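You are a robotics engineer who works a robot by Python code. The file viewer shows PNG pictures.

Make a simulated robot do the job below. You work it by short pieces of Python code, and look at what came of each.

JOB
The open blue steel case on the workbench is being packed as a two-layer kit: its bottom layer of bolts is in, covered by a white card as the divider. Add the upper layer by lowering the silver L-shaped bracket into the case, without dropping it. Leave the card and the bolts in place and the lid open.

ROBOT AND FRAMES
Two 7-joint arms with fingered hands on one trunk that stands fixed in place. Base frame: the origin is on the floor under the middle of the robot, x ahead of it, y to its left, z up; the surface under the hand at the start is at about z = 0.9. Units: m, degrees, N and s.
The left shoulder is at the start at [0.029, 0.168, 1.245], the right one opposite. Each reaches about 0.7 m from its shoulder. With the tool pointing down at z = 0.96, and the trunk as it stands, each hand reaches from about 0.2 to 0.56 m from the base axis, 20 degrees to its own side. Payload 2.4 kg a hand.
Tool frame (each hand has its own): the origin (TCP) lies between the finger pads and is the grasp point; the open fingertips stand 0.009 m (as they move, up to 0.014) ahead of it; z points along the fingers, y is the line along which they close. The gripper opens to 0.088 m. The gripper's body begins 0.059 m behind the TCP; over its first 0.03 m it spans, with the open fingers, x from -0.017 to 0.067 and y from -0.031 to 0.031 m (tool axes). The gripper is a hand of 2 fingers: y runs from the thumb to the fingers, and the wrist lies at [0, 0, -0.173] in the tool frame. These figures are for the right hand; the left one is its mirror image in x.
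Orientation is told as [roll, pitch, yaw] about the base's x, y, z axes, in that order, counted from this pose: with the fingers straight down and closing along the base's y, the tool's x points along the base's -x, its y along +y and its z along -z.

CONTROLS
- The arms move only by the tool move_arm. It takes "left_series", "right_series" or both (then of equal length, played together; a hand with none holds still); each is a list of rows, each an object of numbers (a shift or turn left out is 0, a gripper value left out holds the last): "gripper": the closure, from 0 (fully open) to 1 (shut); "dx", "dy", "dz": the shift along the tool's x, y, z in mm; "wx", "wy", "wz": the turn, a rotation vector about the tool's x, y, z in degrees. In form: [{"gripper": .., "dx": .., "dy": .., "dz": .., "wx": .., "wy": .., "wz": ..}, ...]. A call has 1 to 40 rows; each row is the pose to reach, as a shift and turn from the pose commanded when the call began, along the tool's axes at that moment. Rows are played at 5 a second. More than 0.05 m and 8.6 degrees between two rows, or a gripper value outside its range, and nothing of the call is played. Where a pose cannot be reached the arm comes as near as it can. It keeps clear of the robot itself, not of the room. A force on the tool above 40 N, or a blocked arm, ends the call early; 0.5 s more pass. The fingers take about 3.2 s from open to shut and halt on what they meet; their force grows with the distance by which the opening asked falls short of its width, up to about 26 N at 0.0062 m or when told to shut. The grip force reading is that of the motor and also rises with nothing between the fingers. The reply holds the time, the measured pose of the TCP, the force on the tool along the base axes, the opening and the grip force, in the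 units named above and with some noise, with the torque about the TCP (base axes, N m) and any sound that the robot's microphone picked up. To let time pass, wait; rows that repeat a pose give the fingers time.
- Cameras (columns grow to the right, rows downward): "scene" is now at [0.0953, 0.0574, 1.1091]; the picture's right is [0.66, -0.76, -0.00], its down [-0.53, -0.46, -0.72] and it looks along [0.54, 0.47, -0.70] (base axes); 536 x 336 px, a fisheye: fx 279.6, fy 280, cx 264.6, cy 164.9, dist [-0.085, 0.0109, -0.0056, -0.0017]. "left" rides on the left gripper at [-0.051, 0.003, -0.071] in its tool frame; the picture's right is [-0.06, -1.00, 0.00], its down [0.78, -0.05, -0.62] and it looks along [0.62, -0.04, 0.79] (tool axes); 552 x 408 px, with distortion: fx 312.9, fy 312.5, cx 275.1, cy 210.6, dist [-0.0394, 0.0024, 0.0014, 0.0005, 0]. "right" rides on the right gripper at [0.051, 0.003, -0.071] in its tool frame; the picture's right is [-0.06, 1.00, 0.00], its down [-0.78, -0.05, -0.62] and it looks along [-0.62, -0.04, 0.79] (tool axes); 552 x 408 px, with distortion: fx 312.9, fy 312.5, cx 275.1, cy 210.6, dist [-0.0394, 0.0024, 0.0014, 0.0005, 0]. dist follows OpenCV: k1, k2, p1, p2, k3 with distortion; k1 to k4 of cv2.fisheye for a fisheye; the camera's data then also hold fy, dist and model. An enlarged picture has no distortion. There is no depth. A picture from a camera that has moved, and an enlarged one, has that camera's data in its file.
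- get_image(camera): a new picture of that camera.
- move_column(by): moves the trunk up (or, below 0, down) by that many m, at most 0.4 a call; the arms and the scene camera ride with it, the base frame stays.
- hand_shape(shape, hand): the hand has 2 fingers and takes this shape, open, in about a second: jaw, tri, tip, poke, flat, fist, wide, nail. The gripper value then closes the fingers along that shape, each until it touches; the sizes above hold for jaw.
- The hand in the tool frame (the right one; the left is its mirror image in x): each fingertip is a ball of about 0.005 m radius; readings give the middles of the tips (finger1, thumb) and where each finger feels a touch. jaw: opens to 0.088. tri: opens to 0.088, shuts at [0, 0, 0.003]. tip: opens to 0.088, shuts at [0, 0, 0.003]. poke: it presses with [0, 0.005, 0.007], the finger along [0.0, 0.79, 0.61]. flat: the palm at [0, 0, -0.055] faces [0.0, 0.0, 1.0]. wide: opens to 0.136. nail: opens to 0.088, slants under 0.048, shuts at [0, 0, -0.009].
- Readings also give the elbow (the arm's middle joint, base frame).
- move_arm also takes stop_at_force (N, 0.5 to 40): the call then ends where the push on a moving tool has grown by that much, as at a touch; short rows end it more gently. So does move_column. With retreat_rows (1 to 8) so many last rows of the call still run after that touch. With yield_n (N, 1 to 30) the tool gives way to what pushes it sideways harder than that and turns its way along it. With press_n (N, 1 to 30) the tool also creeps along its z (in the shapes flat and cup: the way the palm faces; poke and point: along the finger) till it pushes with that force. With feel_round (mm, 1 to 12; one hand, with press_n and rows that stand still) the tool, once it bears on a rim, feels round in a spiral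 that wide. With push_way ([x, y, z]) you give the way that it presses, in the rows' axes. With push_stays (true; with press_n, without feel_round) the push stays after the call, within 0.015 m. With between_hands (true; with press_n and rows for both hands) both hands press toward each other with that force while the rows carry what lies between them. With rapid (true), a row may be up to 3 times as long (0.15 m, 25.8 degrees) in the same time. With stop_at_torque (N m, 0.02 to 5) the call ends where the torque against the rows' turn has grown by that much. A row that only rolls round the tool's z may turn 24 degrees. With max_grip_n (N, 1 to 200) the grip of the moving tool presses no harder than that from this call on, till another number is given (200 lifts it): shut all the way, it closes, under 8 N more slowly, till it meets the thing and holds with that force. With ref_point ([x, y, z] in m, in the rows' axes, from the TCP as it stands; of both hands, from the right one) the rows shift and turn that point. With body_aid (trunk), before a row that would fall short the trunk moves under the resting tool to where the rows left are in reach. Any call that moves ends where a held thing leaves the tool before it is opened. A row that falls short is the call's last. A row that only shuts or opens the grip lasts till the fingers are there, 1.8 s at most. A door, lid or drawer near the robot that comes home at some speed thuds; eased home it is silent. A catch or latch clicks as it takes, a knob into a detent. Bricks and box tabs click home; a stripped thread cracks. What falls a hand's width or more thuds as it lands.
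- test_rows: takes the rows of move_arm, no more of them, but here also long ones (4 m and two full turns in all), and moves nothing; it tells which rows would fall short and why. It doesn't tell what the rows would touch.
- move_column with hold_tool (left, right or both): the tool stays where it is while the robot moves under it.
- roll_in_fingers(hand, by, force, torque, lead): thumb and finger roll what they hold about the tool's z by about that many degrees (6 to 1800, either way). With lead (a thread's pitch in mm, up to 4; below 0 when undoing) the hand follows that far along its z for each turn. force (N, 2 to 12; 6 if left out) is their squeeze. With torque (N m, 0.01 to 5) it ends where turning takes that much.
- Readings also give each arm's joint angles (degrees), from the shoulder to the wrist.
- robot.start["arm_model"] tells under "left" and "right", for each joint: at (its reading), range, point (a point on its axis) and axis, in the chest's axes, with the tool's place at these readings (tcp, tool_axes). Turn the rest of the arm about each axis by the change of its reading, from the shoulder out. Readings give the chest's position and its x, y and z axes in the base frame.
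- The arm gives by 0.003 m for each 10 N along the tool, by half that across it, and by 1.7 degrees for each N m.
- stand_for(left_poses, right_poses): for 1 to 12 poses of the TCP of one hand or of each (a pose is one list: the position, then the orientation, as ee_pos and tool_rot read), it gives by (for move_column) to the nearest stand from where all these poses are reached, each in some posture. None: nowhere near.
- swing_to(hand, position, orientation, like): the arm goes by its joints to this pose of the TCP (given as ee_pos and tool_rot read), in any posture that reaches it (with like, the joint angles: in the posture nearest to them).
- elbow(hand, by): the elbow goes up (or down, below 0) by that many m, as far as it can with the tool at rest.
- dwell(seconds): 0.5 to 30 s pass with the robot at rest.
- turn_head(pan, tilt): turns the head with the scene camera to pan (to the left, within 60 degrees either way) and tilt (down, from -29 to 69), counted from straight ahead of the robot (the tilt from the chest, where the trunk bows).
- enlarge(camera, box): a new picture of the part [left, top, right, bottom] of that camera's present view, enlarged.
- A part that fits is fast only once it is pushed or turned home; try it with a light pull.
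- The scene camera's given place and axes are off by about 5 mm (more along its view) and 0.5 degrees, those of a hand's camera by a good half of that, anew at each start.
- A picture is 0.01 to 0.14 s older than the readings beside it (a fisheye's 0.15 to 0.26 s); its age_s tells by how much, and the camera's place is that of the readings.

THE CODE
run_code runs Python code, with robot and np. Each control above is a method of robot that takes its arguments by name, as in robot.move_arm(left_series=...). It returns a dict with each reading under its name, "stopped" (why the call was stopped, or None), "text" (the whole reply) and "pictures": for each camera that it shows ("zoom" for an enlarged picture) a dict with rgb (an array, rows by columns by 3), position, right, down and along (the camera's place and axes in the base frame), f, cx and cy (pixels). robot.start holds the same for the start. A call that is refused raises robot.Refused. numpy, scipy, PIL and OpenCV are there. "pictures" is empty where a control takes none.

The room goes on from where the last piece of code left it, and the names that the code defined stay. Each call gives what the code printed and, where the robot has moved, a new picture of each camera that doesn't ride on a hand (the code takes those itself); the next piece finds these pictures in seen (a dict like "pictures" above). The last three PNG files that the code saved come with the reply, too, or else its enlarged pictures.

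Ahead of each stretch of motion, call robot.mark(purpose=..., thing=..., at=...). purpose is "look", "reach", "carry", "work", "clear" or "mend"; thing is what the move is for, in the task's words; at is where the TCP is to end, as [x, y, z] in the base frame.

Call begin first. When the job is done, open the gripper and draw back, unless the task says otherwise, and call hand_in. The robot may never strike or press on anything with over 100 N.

Request:
begin()

```text
The code runs in /workdir/runs/start0.
time_s: 0.0
left_ee_pos: [0.2632, 0.377, 1.1704]
left_tool_rot: [0.1, 0.1, 0.1]
left_wrist_force: [-0.1, 0.4, -0.2]
left_ft_torque: [-0.01, -0.01, -0.02]
left_opening: 0.0879
left_gripper_force: 0.0
left_shape: jaw
left_fingertips: [[-0.0002, 0.0485, 0.0026], [0.0001, -0.0501, 0.0024]]
left_joint angles: [-21.5, 84.6, 49.9, 115.2, 96.8, -115.6, 113.4]
left_elbow: [0.0425, 0.439, 1.2337]
right_ee_pos: [0.3566, 0.0299, 1.2706]
right_tool_rot: [-0.1, 0.1, 0.1]
right_wrist_force: [0.7, -0.9, 0.4]
right_ft_torque: [-0.01, 0.0, -0.01]
right_opening: 0.0881
right_gripper_force: 0.0
right_shape: jaw
right_fingertips: [[0.0, 0.049, 0.0041], [-0.0008, -0.0495, 0.0028]]
right_joint angles: [109.0, 9.3, -68.7, 82.2, 104.7, -115.2, -10.7]
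right_elbow: [0.2856, -0.1856, 1.3321]
trunk travel left (down, up): [-0.474, 0.375]
chest position: [0.0136, 0.0028, 1.2452]
chest axes: [[0.9992, -0.0001, -0.0397], [0.0, 1.0, -0.0017], [0.0397, 0.0017, 0.9992]]
head pan, tilt: [40.9, 43.9]
at 0 s; pictures: scene
```

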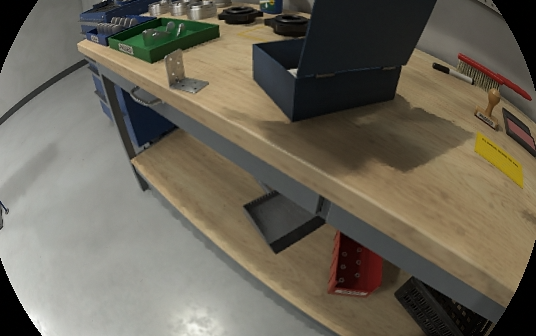

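```python
from PIL import Image
import cv2
print(robot.start.keys())
print(robot.start['arm_model'])
def save(p,name,s=1):
    im=Image.fromarray(p['rgb'])
    if s!=1: im=im.resize((int(im.width*s),int(im.height*s)),Image.LANCZOS)
    im.save(name)
def info(p): print({k:v for k,v in p.items() if k!='rgb'})
P={}
for c in ['scene','left','right']:
    r=robot.get_image(camera=c)
    P[c+'0']=r['pictures'][c]
    info(P[c+'0'])
    save(P[c+'0'],c+'0.png',2)
```

```text
dict_keys(['stopped', 'text', 'time_s', 'left_ee_pos', 'left_tool_rot', 'left_wrist_force', 'left_ft_torque', 'left_opening', 'left_gripper_force', 'left_shape', 'left_fingertips', 'left_joint angles', 'left_elbow', 'right_ee_pos', 'right_tool_rot', 'right_wrist_force', 'right_ft_torque', 'right_opening', 'right_gripper_force', 'right_shape', 'right_fingertips', 'right_joint angles', 'right_elbow', 'trunk travel left (down, up)', 'chest position', 'chest axes', 'head pan, tilt', 'pictures', 'arm_model'])
{'left': {'at': [-21.54, 84.55, 49.86, 115.21, 96.79, -115.64, 113.41], 'range': [[-66.0, 170.0], [-23.0, 147.0], [-147.0, 147.0], [2.0, 144.0], [-164.0, 164.0], [-115.0, 115.0], [-172.0, 172.0]], 'point': [[0.0165, 0.1016, 0.0005], [0.0165, 0.1657, 0.0006], [0.0137, 0.2464, -0.0064], [0.0313, 0.4369, -0.0098], [0.1053, 0.4338, 0.0307], [0.2426, 0.3728, 0.1097], [0.2449, 0.373, 0.0548]], 'axis': [[0.0001, -1.0, -0.0017], [0.9312, 0.0007, -0.3645], [0.0347, -0.9956, 0.0867], [0.4779, -0.0597, -0.8764], [-0.8089, 0.3591, -0.4655], [-0.3966, -0.9178, -0.0188], [-0.0413, -0.0027, 0.9991]], 'slides': [False, False, False, False, False, False, False], 'tcp': [0.2497, 0.3733, -0.0632], 'tool_axes': [[-0.9991, -0.0002, -0.0413], [-0.0003, 1.0, 0.0026], [0.0413, 0.0027, -0.9991]]}, 'right': {'at': [108.98, 9.35, -68.73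, 82.25, 104.65, -115.19, -10.73], 'range': [[-66.0, 170.0], [-23.0, 147.0], [-147.0, 147.0], [2.0, 144.0], [-164.0, 164.0], [-115.0, 115.0], [-172.0, 172.0]], 'point': [[0.0166, -0.1059, 0.0001], [0.0166, -0.17, 0.0], [0.0922, -0.1832, 0.0262], [0.2693, -0.1888, 0.0982], [0.3065, -0.1257, 0.1402], [0.3319, 0.0251, 0.2139], [0.3342, 0.0252, 0.1589]], 'axis': [[0.0001, -1.0, -0.0017], [0.3279, 0.0017, -0.9447], [0.9322, -0.1629, 0.3232], [-0.3612, -0.3595, 0.8604], [0.1495, 0.8884, 0.434], [0.9819, -0.1851, 0.0408], [0.0419, 0.0019, -0.9991]], 'slides': [False, False, False, False, False, False, False], 'tcp': [0.3391, 0.0255, 0.041], 'tool_axes': [[-0.9991, -0.001, -0.0419], [-0.0011, 1.0, 0.0019], [0.0419, 0.0019, -0.9991]]}}
{'position': array([0.0953, 0.0574, 1.1091]), 'right': array([ 6.551e-01, -7.555e-01, -5.000e-04]), 'down': array([-0.5262, -0.4558, -0.7179]), 'along': array([ 0.5422,  0.4706, -0.6961]), 'f': 279.6, 'cx': 264.6, 'cy': 164.9, 'fy': 280.0, 'dist': array([-0.085 ,  0.0109, -0.0056, -0.0017]), 'model': 'fisheye', 'age_s': 0.185}
{'position': array([0.3144, 0.3807, 1.2403]), 'right': array([ 6.190e-02, -9.981e-01,  9.000e-04]), 'down': array([-0.7834, -0.0481,  0.6196]), 'along': array([-0.6184, -0.039 , -0.7849]), 'f': 312.9, 'cx': 275.1, 'cy': 210.6, 'fy': 312.5, 'dist': array([-0.0394,  0.0024,  0.0014,  0.0005,  0.    ]), 'model': 'radial', 'age_s': 0.084}
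{'position': array([0.3048, 0.0312, 1.3437]), 'right': array([ 6.21e-02,  9.98e-01, -6.00e-04]), 'down': array([ 0.7836, -0.0483,  0.6194]), 'along': array([ 0.6181, -0.0389, -0.7851]), 'f': 312.9, 'cx': 275.1, 'cy': 210.6, 'fy': 312.5, 'dist': array([-0.0394,  0.0024,  0.0014,  0.0005,  0.    ]), 'model': 'radial', 'age_s': 0.083}
at 0 s; pictures: scene0.png, left0.png, right0.png
```

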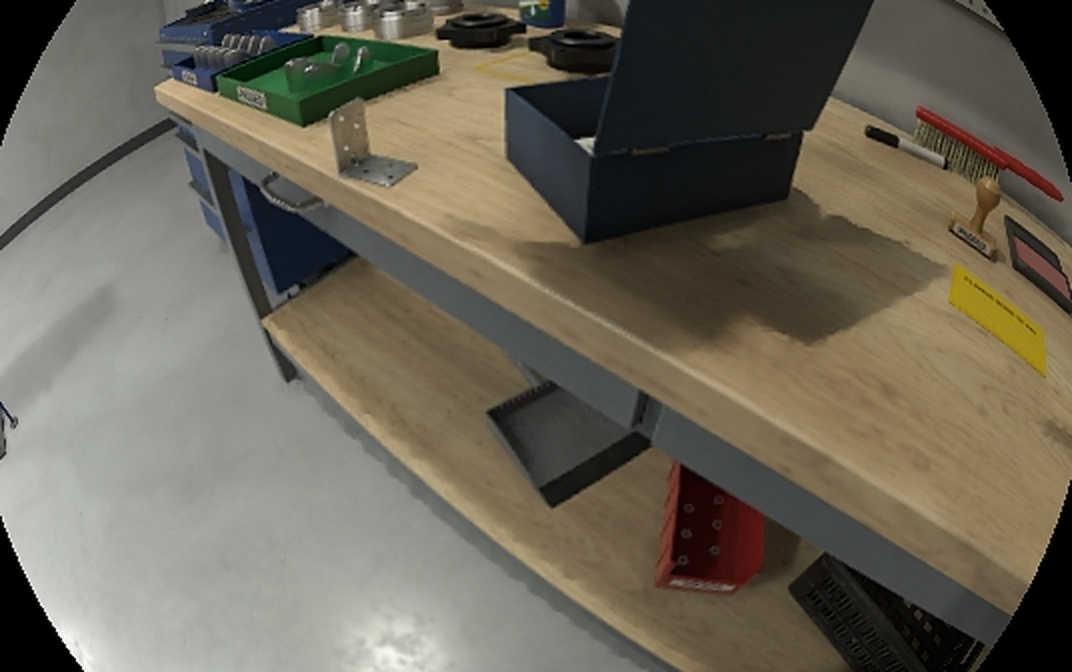

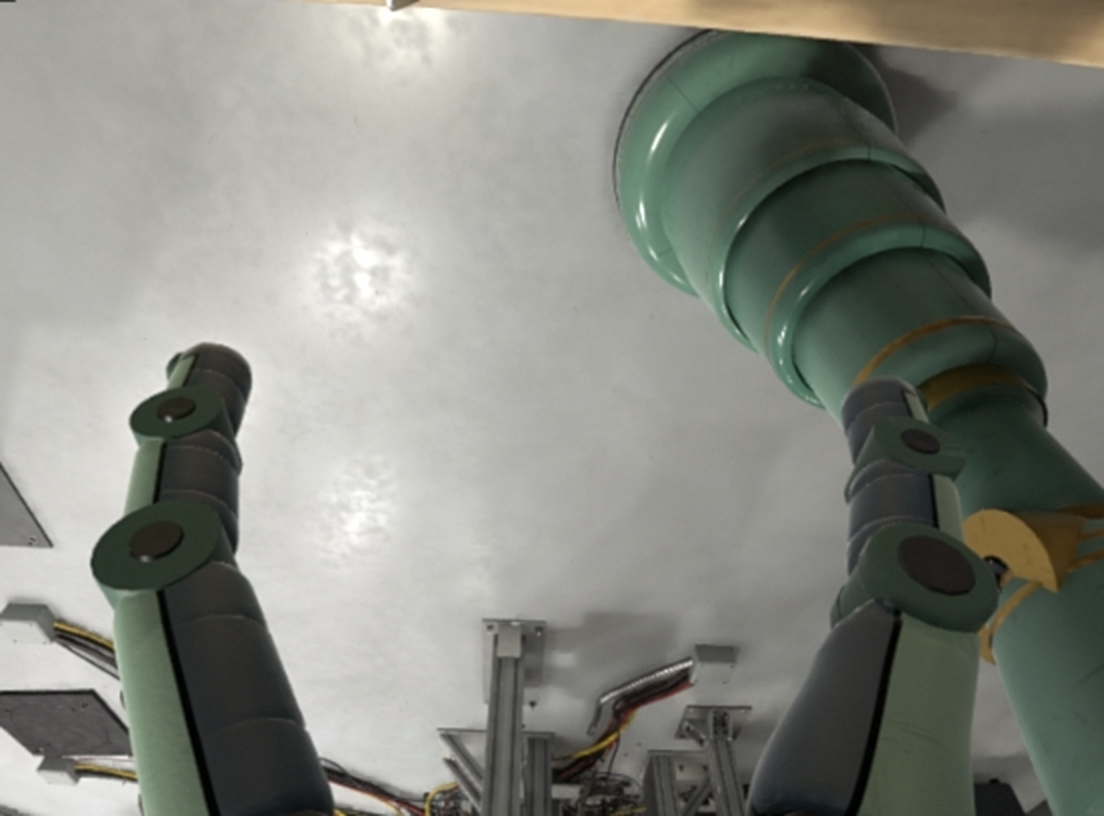

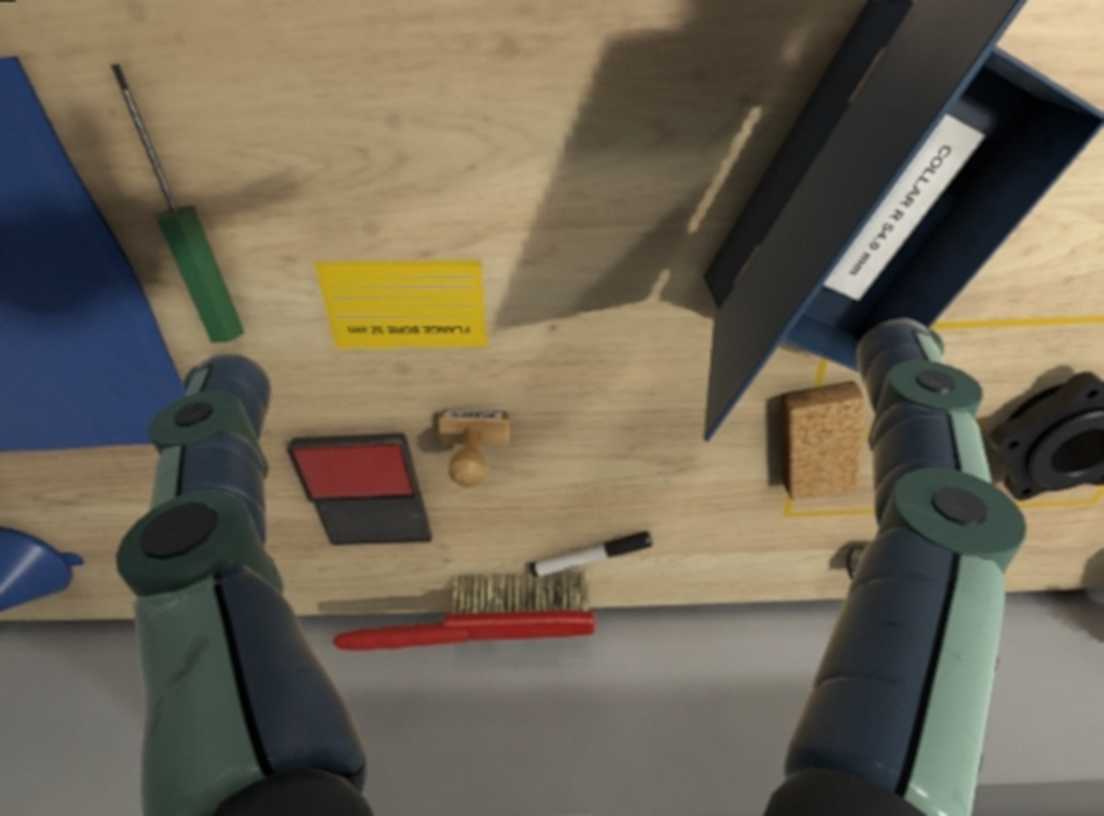

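```python
def zoom(cam,box,name):
    r=robot.enlarge(camera=cam,box=box)
    p=r['pictures']['zoom']; P[name]=p; info(p); print(p['rgb'].shape); save(p,name+'.png'); return p
zoom('scene',[150,38,222,102],'zb')
zoom('scene',[240,0,445,135],'zc')
zoom('right',[340,0,552,230],'zr')
```

```text
{'position': array([0.0953, 0.0574, 1.1091]), 'right': array([ 6.551e-01, -7.555e-01, -5.000e-04]), 'down': array([-0.5262, -0.4558, -0.7179]), 'along': array([ 0.5422,  0.4706, -0.6961]), 'f': 1607.6, 'cx': 788.6, 'cy': 890.0, 'age_s': 0.185}
(536, 536, 3)
{'position': array([0.0953, 0.0574, 1.1091]), 'right': array([ 6.551e-01, -7.555e-01, -5.000e-04]), 'down': array([-0.5262, -0.4558, -0.7179]), 'along': array([ 0.5422,  0.4706, -0.6961]), 'f': 479.8, 'cx': 49.8, 'cy': 515.5, 'age_s': 0.185}
(536, 536, 3)
{'position': array([0.3048, 0.0312, 1.3437]), 'right': array([ 6.21e-02,  9.98e-01, -6.00e-04]), 'down': array([ 0.7836, -0.0483,  0.6194]), 'along': array([ 0.6181, -0.0389, -0.7851]), 'f': 530.2, 'cx': 44.7, 'cy': 377.4, 'age_s': 0.083}
(411, 552, 3)
at 0 s; pictures: zb.png, zc.png, zr.png
```

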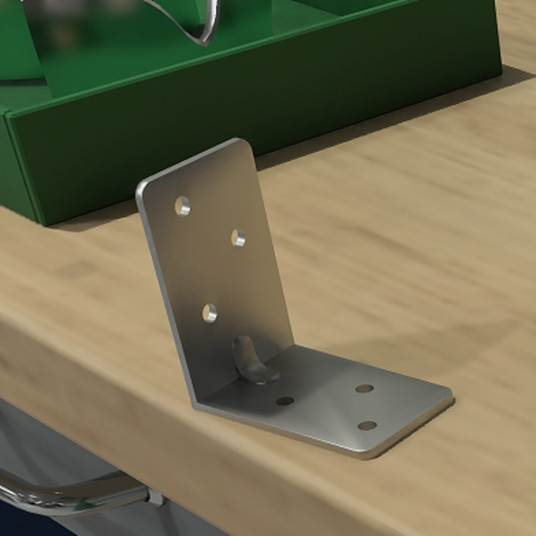

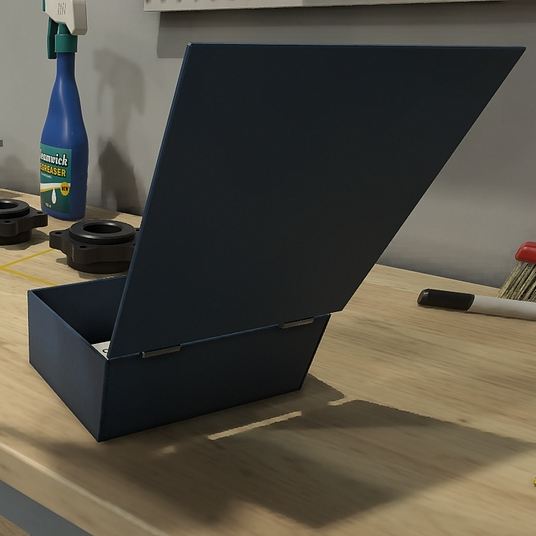

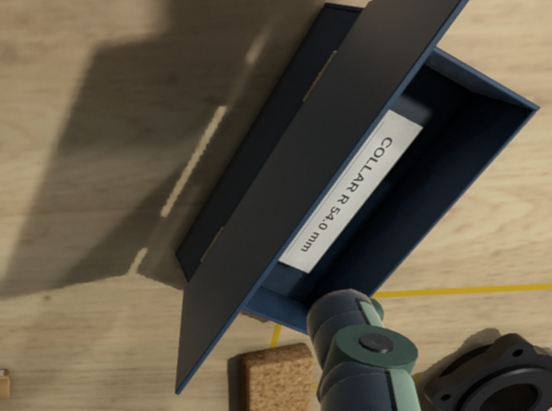

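```python
def ray(p,u,v):
    fy=p.get('fy',p['f'])
    if 'dist' in p:
        K=np.array([[p['f'],0,p['cx']],[0,fy,p['cy']],[0,0,1]])
        pts=np.array([[[u,v]]],float)
        if p.get('model')=='fisheye': x,y=cv2.fisheye.undistortPoints(pts,K,np.array(p['dist']))[0,0]
        else: x,y=cv2.undistortPoints(pts,K,np.array(p['dist']))[0,0]
    else: x=(u-p['cx'])/p['f']; y=(v-p['cy'])/fy
    d=x*np.array(p['right'])+y*np.array(p['down'])+np.array(p['along'])
    return np.array(p['position']),d/np.linalg.norm(d)
def onz(p,u,v,z):
    o,d=ray(p,u,v); return o+d*(z-o[2])/d[2]
def tri(*obs):
    A=np.zeros((3,3));b=np.zeros(3);R=[]
    for p,u,v in obs:
        o,d=ray(p,u,v);M=np.eye(3)-np.outer(d,d);A+=M;b+=M@o;R.append((M,o))
    x=np.linalg.solve(A,b);return x.round(4),[round(float(np.linalg.norm(M@(x-o))),4) for M,o in R]
np.set_printoptions(precision=4,suppress=True)
zc,zr,zb=P['zc'],P['zr'],P['zb']
print(tri((zc,99,441),(zr,325,4)))
print(tri((zc,300,389),(zr,176,254)))
print(tri((zc,28,291),(zr,539,107)))
print(tri((zc,525,47),(zr,178,393)))
print(tri((zc,343,310),(zr,183,288)))
for z in (0.89,0.9,0.91):
    print(z,[onz(zb,*q,z) for q in [(194,408),(368,463),(460,400),(295,349)]])
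```

```text
(array([0.3405, 0.2211, 0.9016]), [0.0008, 0.0008])
(array([0.5213, 0.138 , 0.8977]), [0.0014, 0.0014])
(array([0.4   , 0.3462, 0.9645]), [0.0003, 0.0003])
(array([0.505 , 0.0965, 1.1099]), [0.0011, 0.0011])
(array([0.5165, 0.1295, 0.9686]), [0.0015, 0.0015])
0.89 [array([0.3039, 0.4616, 0.89  ]), array([0.3167, 0.3997, 0.89  ]), array([0.3564, 0.4082, 0.89  ]), array([0.3452, 0.4702, 0.89  ])]
0.9 [array([0.2944, 0.4431, 0.9   ]), array([0.3066, 0.384 , 0.9   ]), array([0.3445, 0.3922, 0.9   ]), array([0.3338, 0.4513, 0.9   ])]
0.91 [array([0.2849, 0.4247, 0.91  ]), array([0.2965, 0.3684, 0.91  ]), array([0.3326, 0.3762, 0.91  ]), array([0.3224, 0.4325, 0.91  ])]
at 0 s; pictures: none, as the robot has not moved
```

```python
zoom('scene',[275,52,315,92],'zc2')
zoom('right',[395,30,515,170],'zr2')
zoom('scene',[160,46,212,96],'zb2')
```

```text
{'position': array([0.0953, 0.0574, 1.1091]), 'right': array([ 0.6551, -0.7555, -0.0005]), 'down': array([-0.5262, -0.4558, -0.7179]), 'along': array([ 0.5422,  0.4706, -0.6961]), 'f': 1999.5, 'cx': 33.0, 'cy': 975.8, 'age_s': 0.185}
(536, 536, 3)
{'position': array([0.3048, 0.0312, 1.3437]), 'right': array([ 0.0621,  0.998 , -0.0006]), 'down': array([ 0.7836, -0.0483,  0.6194]), 'along': array([ 0.6181, -0.0389, -0.7851]), 'f': 872.0, 'cx': -239.4, 'cy': 524.9, 'age_s': 0.083}
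(411, 552, 3)
{'position': array([0.0953, 0.0574, 1.1091]), 'right': array([ 0.6551, -0.7555, -0.0005]), 'down': array([-0.5262, -0.4558, -0.7179]), 'along': array([ 0.5422,  0.4706, -0.6961]), 'f': 1999.5, 'cx': 898.8, 'cy': 1017.7, 'age_s': 0.185}
(536, 536, 3)
at 0 s; pictures: zc2.png, zr2.png, zb2.png
```

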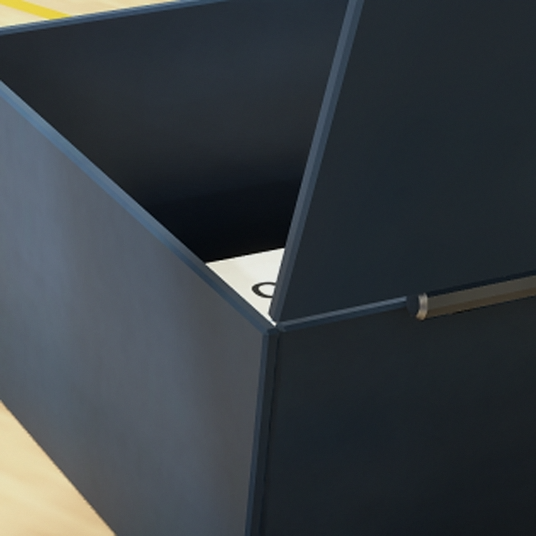

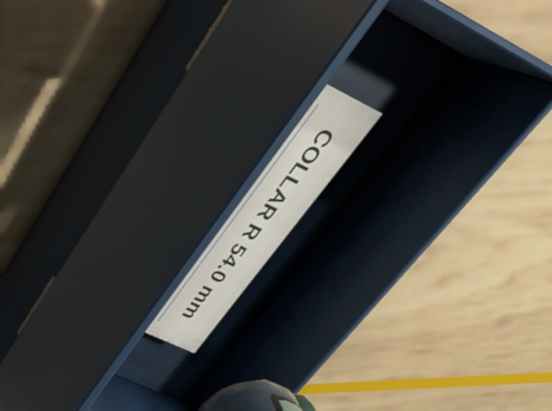

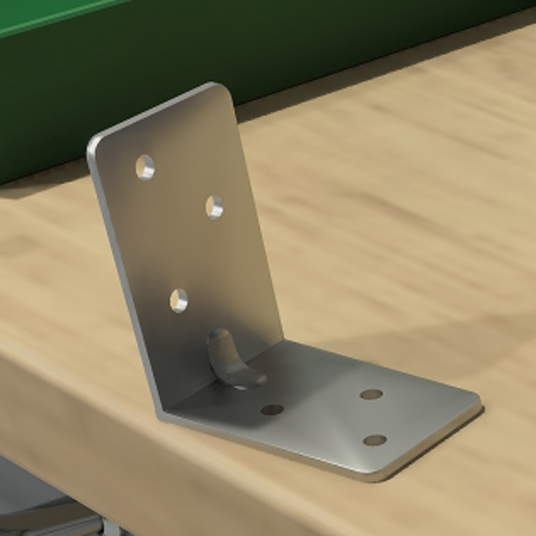

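```python
zc2,zr2,zb2=P['zc2'],P['zr2'],P['zb2']
print('C',tri((zc2,266,290),(zr2,323,138)))
for z in (0.912,0.918,0.924):
    print(z,onz(zr2,382,114,z),onz(zr2,194,353,z),onz(zr2,328,85,z),onz(zr2,146,334,z),'|',onz(zc2,206,264,z),onz(zc2,283,248,z))
# bracket
a=onz(zb2,167,413,0.903); b=onz(zb2,285,339,0.903); print('inner corners',a,b,np.linalg.norm(a-b),np.degrees(np.arctan2(*(b-a)[1::-1])))
c=onz(zb2,377,476,0.903); d=onz(zb2,488,396,0.903); print(c,d,np.degrees(np.arctan2(*(a-c)[1::-1])),np.degrees(np.arctan2(*(b-d)[1::-1])))
def vert(p,u,v,xy):
    o,d=ray(p,u,v); t=np.dot(xy[:2]-o[:2],d[:2])/np.dot(d[:2],d[:2]); return o+t*d
print(vert(zb2,92,140,a),vert(zb2,227,79,b))
from scipy.spatial.transform import Rotation as Rot, Slerp
R0=np.diag([-1.,1,-1])
def Rof(rpy): return Rot.from_euler('xyz',rpy,degrees=True).as_matrix()@R0
print(robot.stand_for(left_poses=[[0.314,0.446,0.94,0,0,12],[0.314,0.446,1.05,0,0,12],[0.465,0.26,1.05,0,0,-25],[0.465,0.26,0.96,0,0,-25]]))
```

```text
C (array([0.4283, 0.2813, 0.9215]), [0.0007, 0.0007])
0.912 [0.4222 0.3097 0.912 ] [0.54   0.2532 0.912 ] [0.4083 0.2808 0.912 ] [0.527  0.2247 0.912 ] | [0.447  0.3113 0.912 ] [0.465  0.3031 0.912 ]
0.918 [0.4206 0.3058 0.918 ] [0.5368 0.2501 0.918 ] [0.4068 0.2773 0.918 ] [0.5239 0.222  0.918 ] | [0.4363 0.3035 0.918 ] [0.4537 0.2956 0.918 ]
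0.924 [0.419 0.302 0.924] [0.5335 0.247  0.924 ] [0.4054 0.2739 0.924 ] [0.5208 0.2193 0.924 ] | [0.4256 0.2958 0.924 ] [0.4425 0.2881 0.924 ]
inner corners [0.294  0.4383 0.903 ] [0.3321 0.448  0.903 ] 0.03937058227910428 14.296721366649816
[0.3065 0.3826 0.903 ] [0.3443 0.392  0.903 ] 102.6218095567965 102.25653558288055
[0.294  0.4383 0.9604] [0.3322 0.448  0.9597]
{'stopped': None, 'text': 'by: -0.1', 'by': -0.1, 'pictures': {}}
at 0 s; pictures: scene
```

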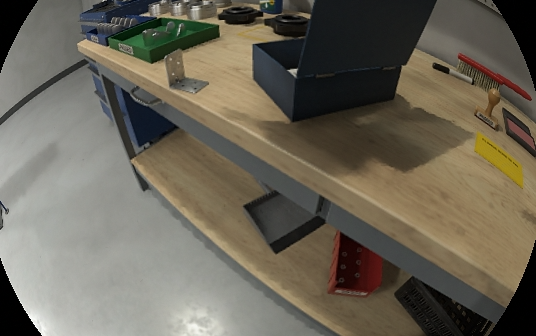

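```python
for p in [[0.314,0.446,0.94,0,0,12],[0.314,0.446,1.05,0,0,12],[0.465,0.26,1.05,0,0,-25],[0.465,0.26,0.96,0,0,-25],[0.435,0.255,0.96,0,0,65],[0.435,0.255,1.04,0,0,65],[0.455,0.265,0.96,0,0,12]]:
    print(p,robot.stand_for(left_poses=[p])['text'])
cur_p=np.array(robot.start['left_ee_pos']); cur_R=Rof(robot.start['left_tool_rot'])
def row(p,R,g=None,p0=None,Rb=None):
    p0=cur_p if p0 is None else p0; Rb=cur_R if Rb is None else Rb
    d=Rb.T@(np.array(p)-p0)*1000; w=Rot.from_matrix(Rb.T@R).as_rotvec(degrees=True)
    r=dict(dx=float(d[0]),dy=float(d[1]),dz=float(d[2]),wx=float(w[0]),wy=float(w[1]),wz=float(w[2]))
    if g is not None: r['gripper']=float(g)
    return r
for end,yaw in (([0.468,0.262],-25),([0.435,0.255],65)):
    rows=[row([0.313,0.445,1.0],Rof([0,0,12.5])),row([0.313,0.445,0.938],Rof([0,0,12.5])),row([0.313,0.445,1.03],Rof([0,0,12.5])),row(end+[1.04],Rof([0,0,yaw])),row(end+[0.955],Rof([0,0,yaw]))]
    print(robot.test_rows(left_series=rows)['text'])
```

```text
[0.314, 0.446, 0.94, 0, 0, 12] by: 0.0
[0.314, 0.446, 1.05, 0, 0, 12] by: 0.0
[0.465, 0.26, 1.05, 0, 0, -25] by: 0.0
[0.465, 0.26, 0.96, 0, 0, -25] by: -0.1
[0.435, 0.255, 0.96, 0, 0, 65] by: -0.1
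[0.435, 0.255, 1.04, 0, 0, 65] by: 0.0
[0.455, 0.265, 0.96, 0, 0, 12] by: -0.1
left hand would fall short: row 5 (row 5: joint 1, 2 at its end (1 is at the shoulder); short by 0.047 m and 0.0 degrees; another posture of the arm reaches the last pose; with body_aid the robot looks for a place from which the rows are in reach)
left fingertips at the last pose, as now bent (base frame): [[0.487, 0.305, 0.953], [0.445, 0.215, 0.953]]
left hand would fall short: row 4, 5 (row 4: joint 2, 7 at its end (1 is at the shoulder); short by 0.006 m and 1.0 degrees; another posture of the arm reaches the last pose; with body_aid the robot looks for a place from which the rows are in reach)
left fingertips at the last pose, as now bent (base frame): [[0.389, 0.274, 0.953], [0.479, 0.232, 0.953]]
at 0 s; pictures: scene
```

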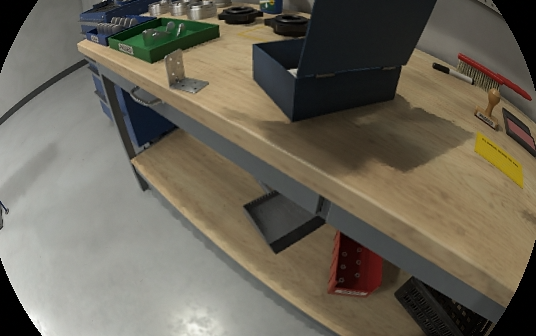

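```python
from scipy.optimize import least_squares
AM=robot.start['arm_model']['left']
q_at=np.array(AM['at']); rng=np.array(AM['range']); pts=np.array(AM['point']); axs=np.array(AM['axis']); axs/=np.linalg.norm(axs,axis=1)[:,None]
Cp=np.array(robot.start['chest position']); CR=np.array(robot.start['chest axes']).T
def fk(q,dz=0):
    R=np.eye(3); t=np.zeros(3); J=[]
    for i in range(7):
        J.append(CR@(R@pts[i]+t)+Cp+[0,0,dz])
        Ri=Rot.from_rotvec(axs[i]*np.radians(q[i]-q_at[i])).as_matrix(); ti=pts[i]-Ri@pts[i]
        t=R@ti+t; R=R@Ri
    return CR@(R@np.array(AM['tcp'])+t)+Cp+[0,0,dz], CR@R@np.array(AM['tool_axes']).T, np.array(J)
print(fk(q_at))
def ik(p,R,q0,dz=0,w=1e-5):
    def f(q):
        pp,RR,_=fk(q,dz)
        return np.r_[pp-p,0.2*Rot.from_matrix(RR@R.T).as_rotvec(),w*(q-q0)]
    s=least_squares(f,np.clip(q0,rng[:,0]+.1,rng[:,1]-.1),bounds=(rng[:,0],rng[:,1]),x_scale=50)
    return s.x,np.linalg.norm(s.fun[:6])
rs=np.random.RandomState(0)
np.set_printoptions(precision=3,suppress=True,linewidth=160)
for dz in (0,-0.05,-0.1):
  for p,yaw in (([0.313,0.445,0.938],12.5),([0.468,0.262,0.958],-25)):
    print(dz,p)
    for k in range(6):
        q0=np.array([rs.uniform(0,100),rs.uniform(10,70),rs.uniform(-60,100),60,rs.uniform(-120,120),-70,rs.uniform(-100,150)])
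        q,e=ik(np.array(p),Rof([0,0,yaw]),q0,dz); print('  ',q.round(0),round(e,4),fk(q,dz)[2][3])
```

```text
(array([0.2606, 0.376 , 1.1715]), array([[-0.9999, -0.0002,  0.0016],
       [-0.0002,  1.    ,  0.001 ],
       [-0.0016,  0.0009, -0.9999]]), array([[0.0301, 0.1044, 1.2449],
       [0.0301, 0.1685, 1.2449],
       [0.027 , 0.2492, 1.2378],
       [0.0445, 0.4397, 1.2334],
       [0.12  , 0.4366, 1.271 ],
       [0.2604, 0.3758, 1.3445],
       [0.2605, 0.3759, 1.2896]]))
0 [0.313, 0.445, 0.938]
   [  19.   28.   32.   86.   15. -115.   69.] 0.0 [0.118 0.309 1.03 ]
   [  32.   14.   49.   86.  -15. -115.   47.] 0.0 [0.173 0.253 1.03 ]
   [  32.   14.   49.   86.  -15. -115.   47.] 0.0 [0.173 0.253 1.03 ]
   [   9.   45.   16.   86.   42. -105.   88.] 0.0 [0.079 0.366 1.065]
   [  19.   28.   32.   86.   15. -115.   69.] 0.0 [0.118 0.309 1.03 ]
   [  53.    2.   74.   86.  -49. -101.   24.] 0.0 [0.243 0.206 1.08 ]
0 [0.468, 0.262, 0.958]
   [  48.   -3.   27.   68.  -23. -109.   40.] 0.0 [0.242 0.167 1.075]
   [  50.   32.  -33.   68.   46. -101.   78.] 0.0 [0.221 0.3   1.104]
   [ 63. -18.  63.  68. -58. -94.  22.] 0.0 [0.268 0.11  1.127]
   [  48.   -2.   25.   68.  -19. -109.   41.] 0.0 [0.241 0.173 1.073]
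   [ 83. -20. 100.  68. -87. -75.  16.] 0.0 [0.289 0.1   1.199]
   [  46.    4.   15.   68.   -8. -111.   48.] 0.0 [0.235 0.195 1.068]
-0.05 [0.313, 0.445, 0.938]
   [  66.    1.   79.   91.  -63. -100.   16.] 0.0 [0.274 0.199 1.079]
   [ 33.  85. -44.  91.  85. -77. 107.] 0.0 [0.069 0.436 1.169]
   [  49.    6.   62.   91.  -42. -115.   28.] 0.0 [0.234 0.223 1.024]
   [-37. 122. -11.  91. -52.  41. -85.] 0.0 [0.14  0.399 1.287]
   [   8.   59.   10.   91.   58. -105.   98.] 0.0 [0.071 0.402 1.062]
   [ 24.  84. -33.  91.  84. -79. 107.] 0.0 [0.068 0.436 1.163]
-0.05 [0.468, 0.262, 0.958]
   [  51.   28.  -21.   72.   37. -113.   75.] 0.0 [0.23  0.287 1.054]
   [  51.   28.  -21.   72.   38. -113.   75.] 0.0 [0.23  0.288 1.055]
   [  50.   25.  -15.   72.   31. -115.   72.] 0.0 [0.232 0.275 1.047]
   [  50.   25.  -15.   72.   31. -115.   72.] 0.0 [0.232 0.275 1.047]
   [  50.   25.  -15.   72.   31. -115.   72.] 0.0 [0.232 0.275 1.047]
   [  54.   33.  -31.   72.   47. -109.   80.] 0.0 [0.229 0.305 1.069]
-0.1 [0.313, 0.445, 0.938]
   [  62.    5.   66.   93.  -58. -115.   18.] 0.0 [0.266 0.216 1.019]
   [  14.   59.   14.   93.   58. -115.   98.] 0.0 [0.083 0.403 1.019]
   [  62.    5.   66.   93.  -58. -115.   18.] 0.0 [0.266 0.216 1.019]
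   [  14.   59.   14.   93.   58. -115.   98.] 0.0 [0.083 0.403 1.019]
   [ 36.  88. -39.  93.  88. -85. 107.] 0.0 [0.063 0.438 1.134]
   [  14.   59.   14.   93.   58. -115.   98.] 0.0 [0.083 0.403 1.019]
-0.1 [0.468, 0.262, 0.958]
   [  60.   34.  -32.   74.   50. -115.   82.] 0.0 [0.238 0.309 1.041]
   [  66.  -14.   47.   74.  -53. -114.   23.] 0.0 [0.279 0.12  1.046]
   [  60.   35.  -32.   74.   51. -115.   82.] 0.0 [0.238 0.31  1.042]
   [  60.   34.  -32.   74.   51. -115.   82.] 0.0 [0.238 0.309 1.041]
   [  65.  -13.   44.   74.  -50. -115.   24.] 0.0 [0.278 0.125 1.041]
   [  65.  -13.   44.   74.  -50. -115.   24.] 0.0 [0.278 0.125 1.041]
at 0 s; pictures: none, as the robot has not moved
```

```python
pre=np.array([0.313,0.4445,1.005]); Rg=Rof([0,0,12.5])
for like in ([10,60,0,95,65,-100,100],[25,60,-20,95,65,-100,100],[35,70,-35,95,75,-95,100]):
    q,e=ik(pre,Rg,np.array(like,float)); print('pre',q.round(0),e,fk(q)[2][3])
    print(np.array([fk(q_at+(q-q_at)*s)[0] for s in np.linspace(0,1,6)]))
    way=[(pre,12.5),([0.313,0.4445,0.94],12.5),([0.313,0.4445,1.03],12.5),([0.468,0.262,1.035],-25),([0.468,0.262,0.958],-25),([0.468,0.262,1.05],-25),([0.40,0.38,1.1],-10)]
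    for (a,ya),(b,yb) in zip(way[:-1],way[1:]):
        for s in np.linspace(0,1,6)[1:]:
            q,e=ik(np.array(a)*(1-s)+np.array(b)*s,Rof([0,0,ya*(1-s)+yb*s]),q)
        print('   ',b,q.round(0),round(e,4),fk(q)[2][3])
```

```text
pre [   7.   65.    7.   92.   65. -102.  102.] 5.075013530810637e-07 [0.067 0.416 1.138]
[[0.261 0.376 1.172]
 [0.272 0.399 1.145]
 [0.282 0.418 1.113]
 [0.292 0.433 1.078]
 [0.302 0.442 1.042]
 [0.313 0.444 1.005]]
    [0.313, 0.4445, 0.94] [  5.  60.   2.  86.  60. -93.  98.] 0.0 [0.065 0.403 1.112]
    [0.313, 0.4445, 1.03] [   9.   67.    8.   93.   67. -105.  103.] 0.0 [0.069 0.419 1.148]
    [0.468, 0.262, 1.035] [  57.   34.  -32.   74.   49. -112.   81.] 0.0 [0.234 0.308 1.131]
    [0.468, 0.262, 0.958] [  50.   33.  -34.   68.   46. -100.   79.] 0.0 [0.221 0.301 1.105]
    [0.468, 0.262, 1.05] [  59.   34.  -31.   74.   50. -114.   82.] 0.0 [0.237 0.309 1.138]
    [0.4, 0.38, 1.1] [  57.   59.  -30.   83.   67. -115.   89.] 0.0 [0.168 0.393 1.178]
pre [  6.  70.   3.  92.  70. -98. 103.] 3.258823807941846e-06 [0.064 0.422 1.154]
[[0.261 0.376 1.172]
 [0.274 0.396 1.144]
 [0.285 0.413 1.113]
 [0.295 0.428 1.078]
 [0.304 0.438 1.042]
 [0.313 0.445 1.005]]
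    [0.313, 0.4445, 0.94] [  5.  64.  -2.  86.  64. -90. 100.] 0.0 [0.065 0.41  1.126]
    [0.313, 0.4445, 1.03] [   8.   71.    4.   93.   72. -101.  104.] 0.0 [0.066 0.426 1.164]
    [0.468, 0.262, 1.035] [  58.   35.  -34.   74.   51. -111.   82.] 0.0 [0.233 0.312 1.135]
    [0.468, 0.262, 0.958] [ 51.  34. -36.  68.  48. -99.  79.] 0.0 [0.222 0.304 1.108]
    [0.468, 0.262, 1.05] [  60.   35.  -34.   74.   52. -113.   82.] 0.0 [0.236 0.312 1.141]
    [0.4, 0.38, 1.1] [  57.   59.  -30.   83.   67. -115.   89.] 0.0 [0.168 0.393 1.178]
pre [ 29.  86. -36.  92.  86. -80. 107.] 2.10865460127301e-06 [0.066 0.437 1.222]
[[0.261 0.376 1.172]
 [0.282 0.381 1.141]
 [0.298 0.39  1.108]
 [0.309 0.403 1.074]
 [0.315 0.421 1.039]
 [0.313 0.445 1.005]]
    [0.313, 0.4445, 0.94] [ 25.  80. -40.  86.  81. -73. 106.] 0.0 [0.075 0.431 1.192]
    [0.313, 0.4445, 1.03] [ 31.  87. -35.  93.  87. -84. 107.] 0.0 [0.064 0.438 1.231]
    [0.468, 0.262, 1.035] [  65.   41.  -49.   74.   64. -104.   87.] 0.0 [0.231 0.331 1.161]
    [0.468, 0.262, 0.958] [ 58.  39. -52.  68.  60. -93.  84.] 0.0 [0.224 0.322 1.132]
    [0.468, 0.262, 1.05] [  66.   41.  -49.   74.   64. -106.   87.] 0.0 [0.233 0.331 1.167]
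    [0.4, 0.38, 1.1] [  63.   63.  -40.   83.   73. -110.   91.] 0.0 [0.163 0.4   1.194]
at 0 s; pictures: none, as the robot has not moved
```

```python
q,e=ik(pre,Rg,np.array([18,78,-18,92,78,-88,105.])); print(q,e)
robot.mark(purpose="reach",thing="silver L-shaped bracket",at=[0.313,0.4445,0.94])
r=robot.swing_to(hand='left',position=pre.tolist(),orientation=[0,0,12.5],like=q.tolist())
print(r['text'])
last=r
P['l1']=robot.get_image(camera='left')['pictures']['left']; save(P['l1'],'l1.png',2); info(P['l1'])
zoom('scene',[130,0,240,105],'zb3')
```

```text
[ 13.093  82.713 -17.472  92.043  82.582 -83.902 106.739] 1.2816968692765377e-06
time_s: 2.6
left_ee_pos: [0.3139, 0.4444, 1.005]
left_tool_rot: [-0.1, 0.0, 12.4]
left_wrist_force: [0.9, -0.1, -0.5]
left_ft_torque: [0.01, -0.02, -0.04]
left_opening: 0.0879
left_gripper_force: 0.1
left_shape: jaw
left_fingertips: [[-0.0002, 0.0485, 0.0026], [0.0001, -0.0501, 0.0024]]
left_joint angles: [11.5, 83.9, -16.9, 93.0, 83.6, -82.7, 107.2]
left_elbow: [0.0623, 0.4407, 1.2122]
right_ee_pos: [0.3566, 0.0299, 1.271]
right_tool_rot: [-0.1, 0.2, 0.1]
right_wrist_force: [0.3, 0.2, 0.0]
right_ft_torque: [-0.03, -0.04, 0.0]
right_opening: 0.0881
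right_gripper_force: 0.1
right_shape: jaw
right_fingertips: [[0.0, 0.049, 0.0041], [0.0, -0.0496, 0.0031]]
right_joint angles: [109.1, 9.4, -68.8, 82.2, 104.8, -115.2, -10.7]
right_elbow: [0.2854, -0.1877, 1.3362]
trunk travel left (down, up): [-0.474, 0.375]
chest position: [0.0138, 0.0029, 1.2454]
chest axes: [[0.9992, -0.0001, -0.0397], [0.0, 1.0, -0.0018], [0.0397, 0.0018, 0.9992]]
head pan, tilt: [40.9, 43.9]
{'position': array([0.363, 0.46 , 1.074]), 'right': array([ 0.277, -0.961,  0.002]), 'down': array([-0.754, -0.216,  0.621]), 'along': array([-0.596, -0.173, -0.784]), 'f': 312.9, 'cx': 275.1, 'cy': 210.6, 'fy': 312.5, 'dist': array([-0.039,  0.002,  0.001,  0.001,  0.   ]), 'model': 'radial', 'age_s': 0.103}
{'position': array([0.096, 0.058, 1.109]), 'right': array([ 0.655, -0.755, -0.001]), 'down': array([-0.526, -0.456, -0.718]), 'along': array([ 0.542,  0.47 , -0.696]), 'f': 921.7, 'cx': 610.9, 'cy': 737.7, 'age_s': 0.171}
(536, 536, 3)
at 3 s; pictures: scene, l1.png, zb3.png
```

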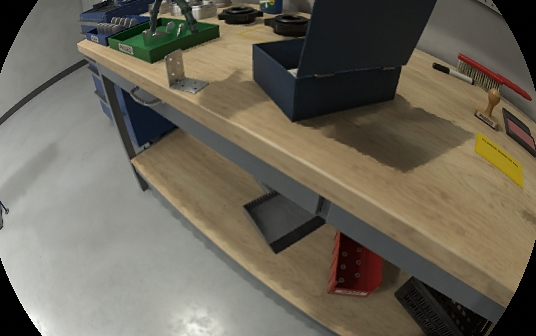

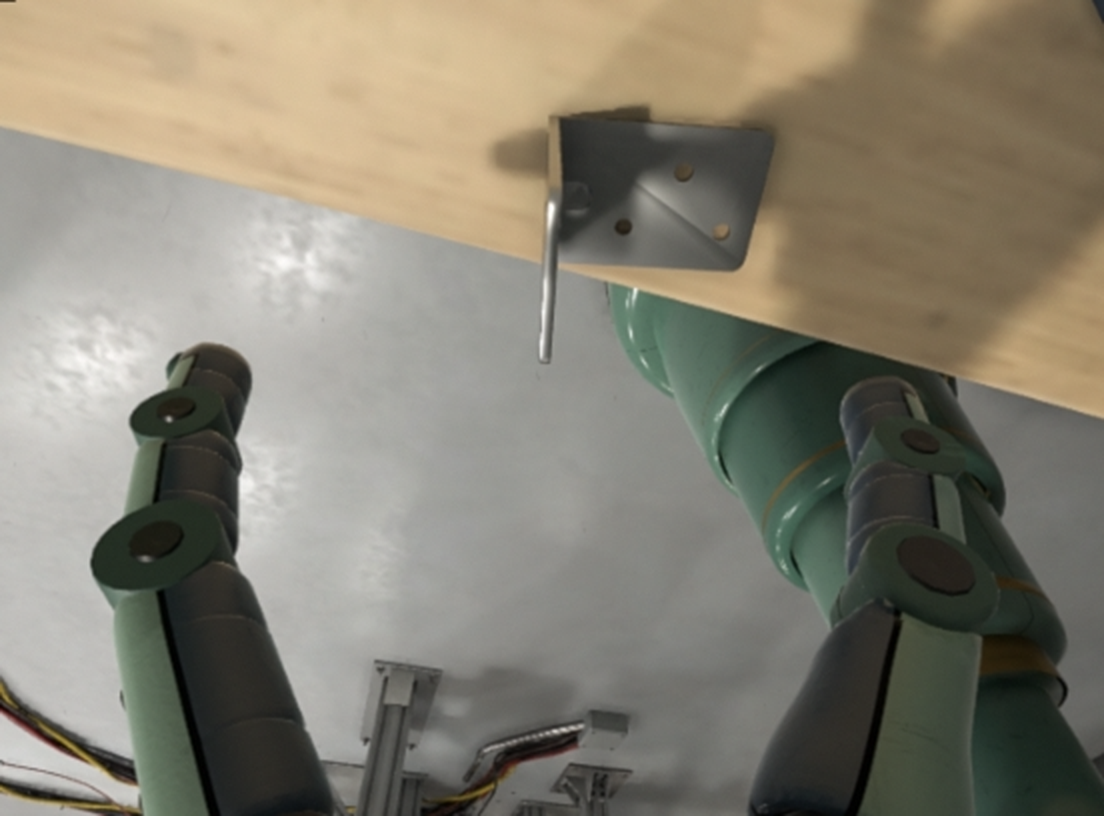

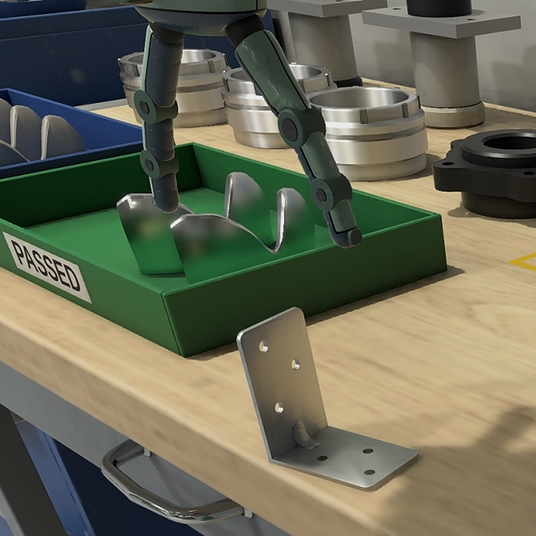

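```python
np.set_printoptions(precision=4,suppress=True,linewidth=160)
l1=P['l1']
def h(u,v): return ((u+.5)/2-.5,(v+.5)/2-.5)
print(tri((l1,*h(684,172)),(zb2,371,395)),tri((l1,*h(721,232)),(zb2,375,440)),tri((l1,*h(624,227)),(zb2,272,410)))
print([onz(l1,*h(*x),0.903) for x in [(684,172),(721,232),(624,227)]])
t1=onz(l1,*h(553,195),0.959); t2=onz(l1,*h(544,362),0.959); print(t1,t2,(t1+t2)/2,np.degrees(np.arctan2(*(t1-t2)[1::-1])))
print([onz(l1,*h(*x),0.902) for x in [(555,117),(777,129),(741,270),(558,263)]])
cur_p=np.array(last['left_ee_pos']); cur_R=Rof(last['left_tool_rot'])
for end,yaw in (([0.468,0.262],-25),([0.455,0.262],12.5)):
    rows=[row([0.313,0.445,0.938],Rof([0,0,12.5])),row([0.313,0.445,1.03],Rof([0,0,12.5])),row(end+[1.04],Rof([0,0,yaw])),row(end+[0.955],Rof([0,0,yaw]))]
    print(robot.test_rows(left_series=rows)['text'])
```

```text
(array([0.3258, 0.4107, 0.904 ]), [0.0012, 0.0012]) (array([0.3135, 0.394 , 0.9041]), [0.0014, 0.0014]) (array([0.3073, 0.4209, 0.9044]), [0.0013, 0.0013])
[array([0.3245, 0.4111, 0.903 ]), array([0.3121, 0.3943, 0.903 ]), array([0.3057, 0.4213, 0.903 ])]
[0.3266 0.4484 0.959 ] [0.291  0.4401 0.959 ] [0.3088 0.4443 0.959 ] 13.107373244277955
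[array([0.3279, 0.448 , 0.902 ]), array([0.3414, 0.3919, 0.902 ]), array([0.3028, 0.3832, 0.902 ]), array([0.2897, 0.4359, 0.902 ])]
every row is in reach
left fingertips at the last pose, as now bent (base frame): [[0.488, 0.307, 0.952], [0.446, 0.217, 0.952]]
every row is in reach
left fingertips at the last pose, as now bent (base frame): [[0.444, 0.31, 0.952], [0.465, 0.213, 0.951]]
at 3 s; pictures: scene
```

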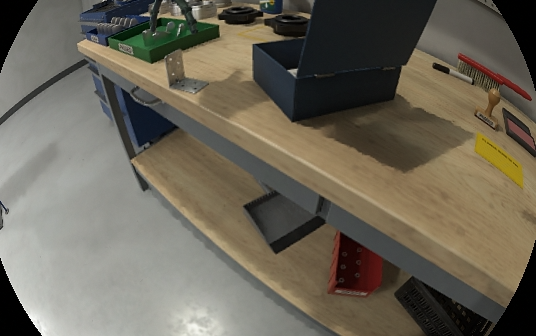

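```python
cur_p=pre.copy(); cur_R=Rof([0,0,12.5])
g=np.array([0.3098,0.4438,0.940])
def ease(s): return s*s*(3-2*s)
N=9
rows=[row(pre+(g-pre)*ease(s),Rof([0,0,12.5+0.4*s]),0.58*s) for s in np.linspace(0,1,N+1)[1:]]
rows+=[row(g,Rof([0,0,12.9]),1.0)]
robot.mark(purpose="reach",thing="silver L-shaped bracket",at=g.tolist())
last=robot.move_arm(left_series=rows); print(last['text'])
cur_p=g.copy(); cur_R=Rof([0,0,12.9])
P['l2']=robot.get_image(camera='left')['pictures']['left']; save(P['l2'],'l2.png',2)
zoom('scene',[140,15,225,100],'zb4');
```

```text
time_s: 6.8
left_ee_pos: [0.3109, 0.4433, 0.9398]
left_tool_rot: [-0.1, 0.1, 13.0]
left_wrist_force: [0.0, 0.0, -0.1]
left_ft_torque: [-0.02, -0.03, 0.03]
left_opening: 0.0003
left_gripper_force: 26.1
left_shape: jaw
left_fingertips: [[-0.0001, 0.003, 0.003], [0.0006, -0.0028, 0.0019]]
left_touch: [[0.0002, 0.0025, 0.0027], [0.0, -0.001, 0.0023]]
left_joint angles: [9.1, 76.7, -20.4, 88.5, 76.8, -76.7, 106.2]
left_elbow: [0.0641, 0.4262, 1.1754]
right_ee_pos: [0.3566, 0.0299, 1.271]
right_tool_rot: [-0.1, 0.2, 0.1]
right_wrist_force: [-0.1, 0.7, 0.8]
right_ft_torque: [-0.01, -0.02, 0.0]
right_opening: 0.0881
right_gripper_force: 0.0
right_shape: jaw
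right_fingertips: [[0.0, 0.049, 0.0041], [0.0, -0.0496, 0.0031]]
right_joint angles: [109.1, 9.4, -68.8, 82.2, 104.8, -115.2, -10.7]
right_elbow: [0.2863, -0.1865, 1.3334]
left joints allow a turn about the tool's z of: [270.0, -100.0]
trunk travel left (down, up): [-0.474, 0.375]
chest position: [0.0138, 0.0029, 1.2454]
chest axes: [[0.9992, -0.0001, -0.0398], [0.0, 1.0, -0.0019], [0.0398, 0.0019, 0.9992]]
head pan, tilt: [40.9, 43.9]
{'position': array([0.0955, 0.0575, 1.1092]), 'right': array([ 0.6551, -0.7555, -0.0005]), 'down': array([-0.5263, -0.4559, -0.7178]), 'along': array([ 0.5421,  0.4705, -0.6963]), 'f': 1202.5, 'cx': 698.2, 'cy': 823.2, 'age_s': 0.2}
(536, 536, 3)
at 7 s; pictures: scene, l2.png, zb4.png
```

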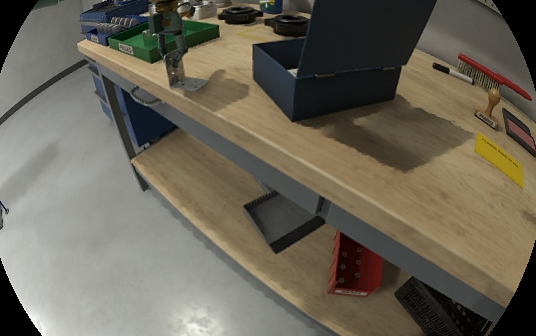

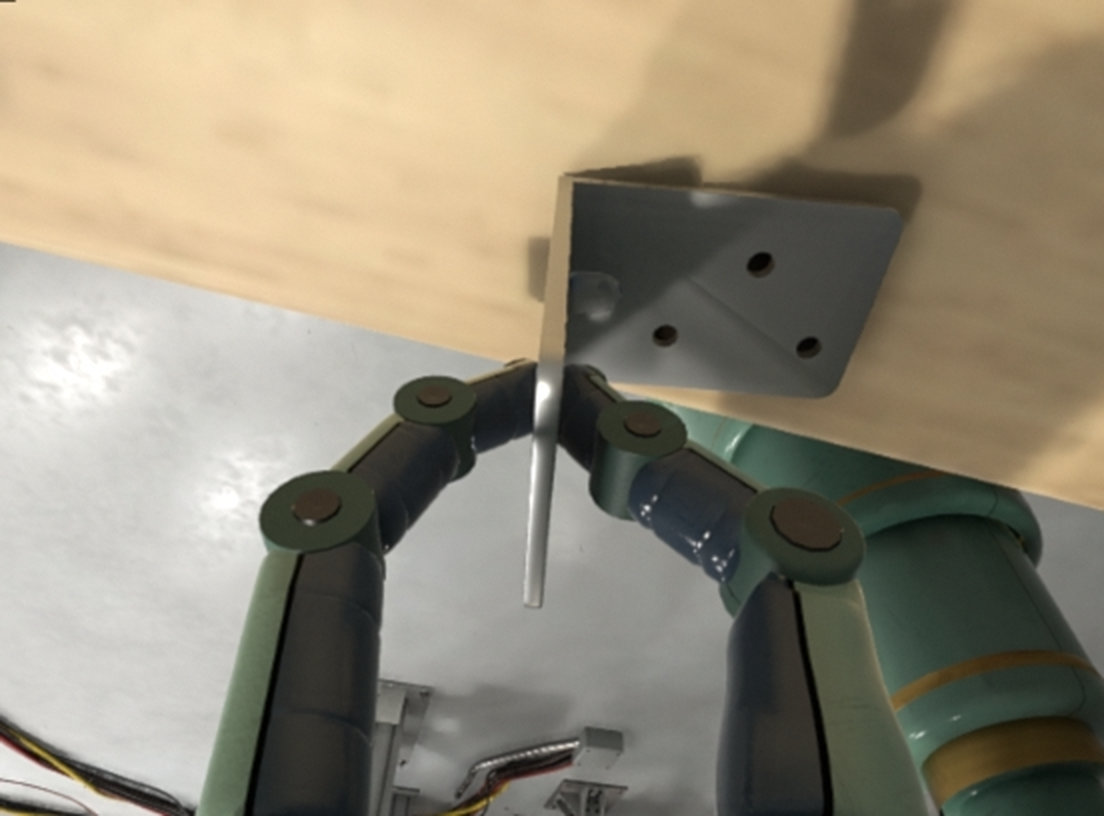

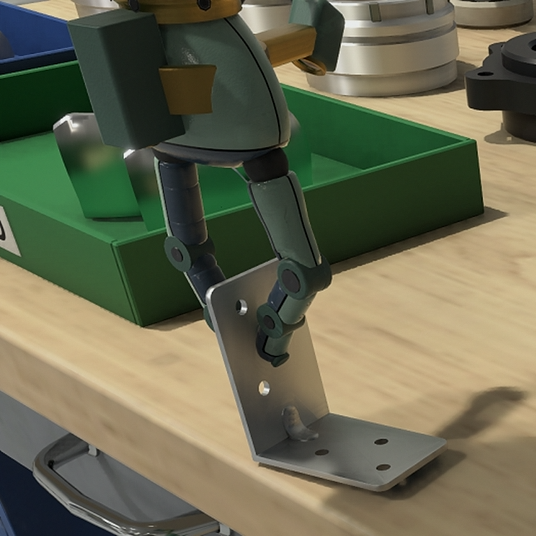

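```python
robot.mark(purpose="carry",thing="silver L-shaped bracket",at=[0.471,0.263,0.962])
up=np.array([0.335,0.425,1.015])
def bez(Ps,s):
    Ps=[np.array(p,float) for p in Ps]
    while len(Ps)>1: Ps=[a*(1-s)+b*s for a,b in zip(Ps[:-1],Ps[1:])]
    return Ps[0]
N=7
rows=[row(bez([g,g+[0,0,0.055],up],ease(s)),Rof([0,0,12.9-4.9*ease(s)**2])) for s in np.linspace(0,1,N+1)[1:]]
last=robot.move_arm(left_series=rows)
def show(r): print(r['stopped']); print('\n'.join(l for l in r['text'].split('\n') if not l.startswith(('right','chest','head','trunk'))))
show(last)
cur_p=up.copy(); cur_R=Rof([0,0,8])
P['l3']=robot.get_image(camera='left')['pictures']['left']; save(P['l3'],'l3.png',2)
zoom('scene',[150,0,240,75],'zb5');
```

```text
None
time_s: 8.5
left_ee_pos: [0.3339, 0.4261, 1.0167]
left_tool_rot: [-0.1, 0.3, 8.1]
left_wrist_force: [-0.4, 0.1, -0.1]
left_ft_torque: [0.03, -0.05, 0.02]
left_opening: 0.0002
left_gripper_force: 26.2
left_shape: jaw
left_fingertips: [[-0.0001, 0.003, 0.003], [0.0006, -0.0028, 0.0019]]
left_touch: [[0.0002, 0.0018, 0.0018], [-0.0003, -0.0006, 0.0013]]
left_joint angles: [22.6, 75.8, -18.8, 92.6, 76.9, -93.0, 105.2]
left_elbow: [0.079, 0.4287, 1.1832]
left joints allow a turn about the tool's z of: [270.0, -70.0]
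{'position': array([0.0958, 0.0575, 1.1092]), 'right': array([ 0.6551, -0.7555, -0.0007]), 'down': array([-0.5264, -0.4558, -0.7177]), 'along': array([ 0.5419,  0.4705, -0.6964]), 'f': 1213.6, 'cx': 648.0, 'cy': 937.9, 'age_s': 0.189}
(536, 536, 3)
at 9 s; pictures: scene, l3.png, zb5.png
```

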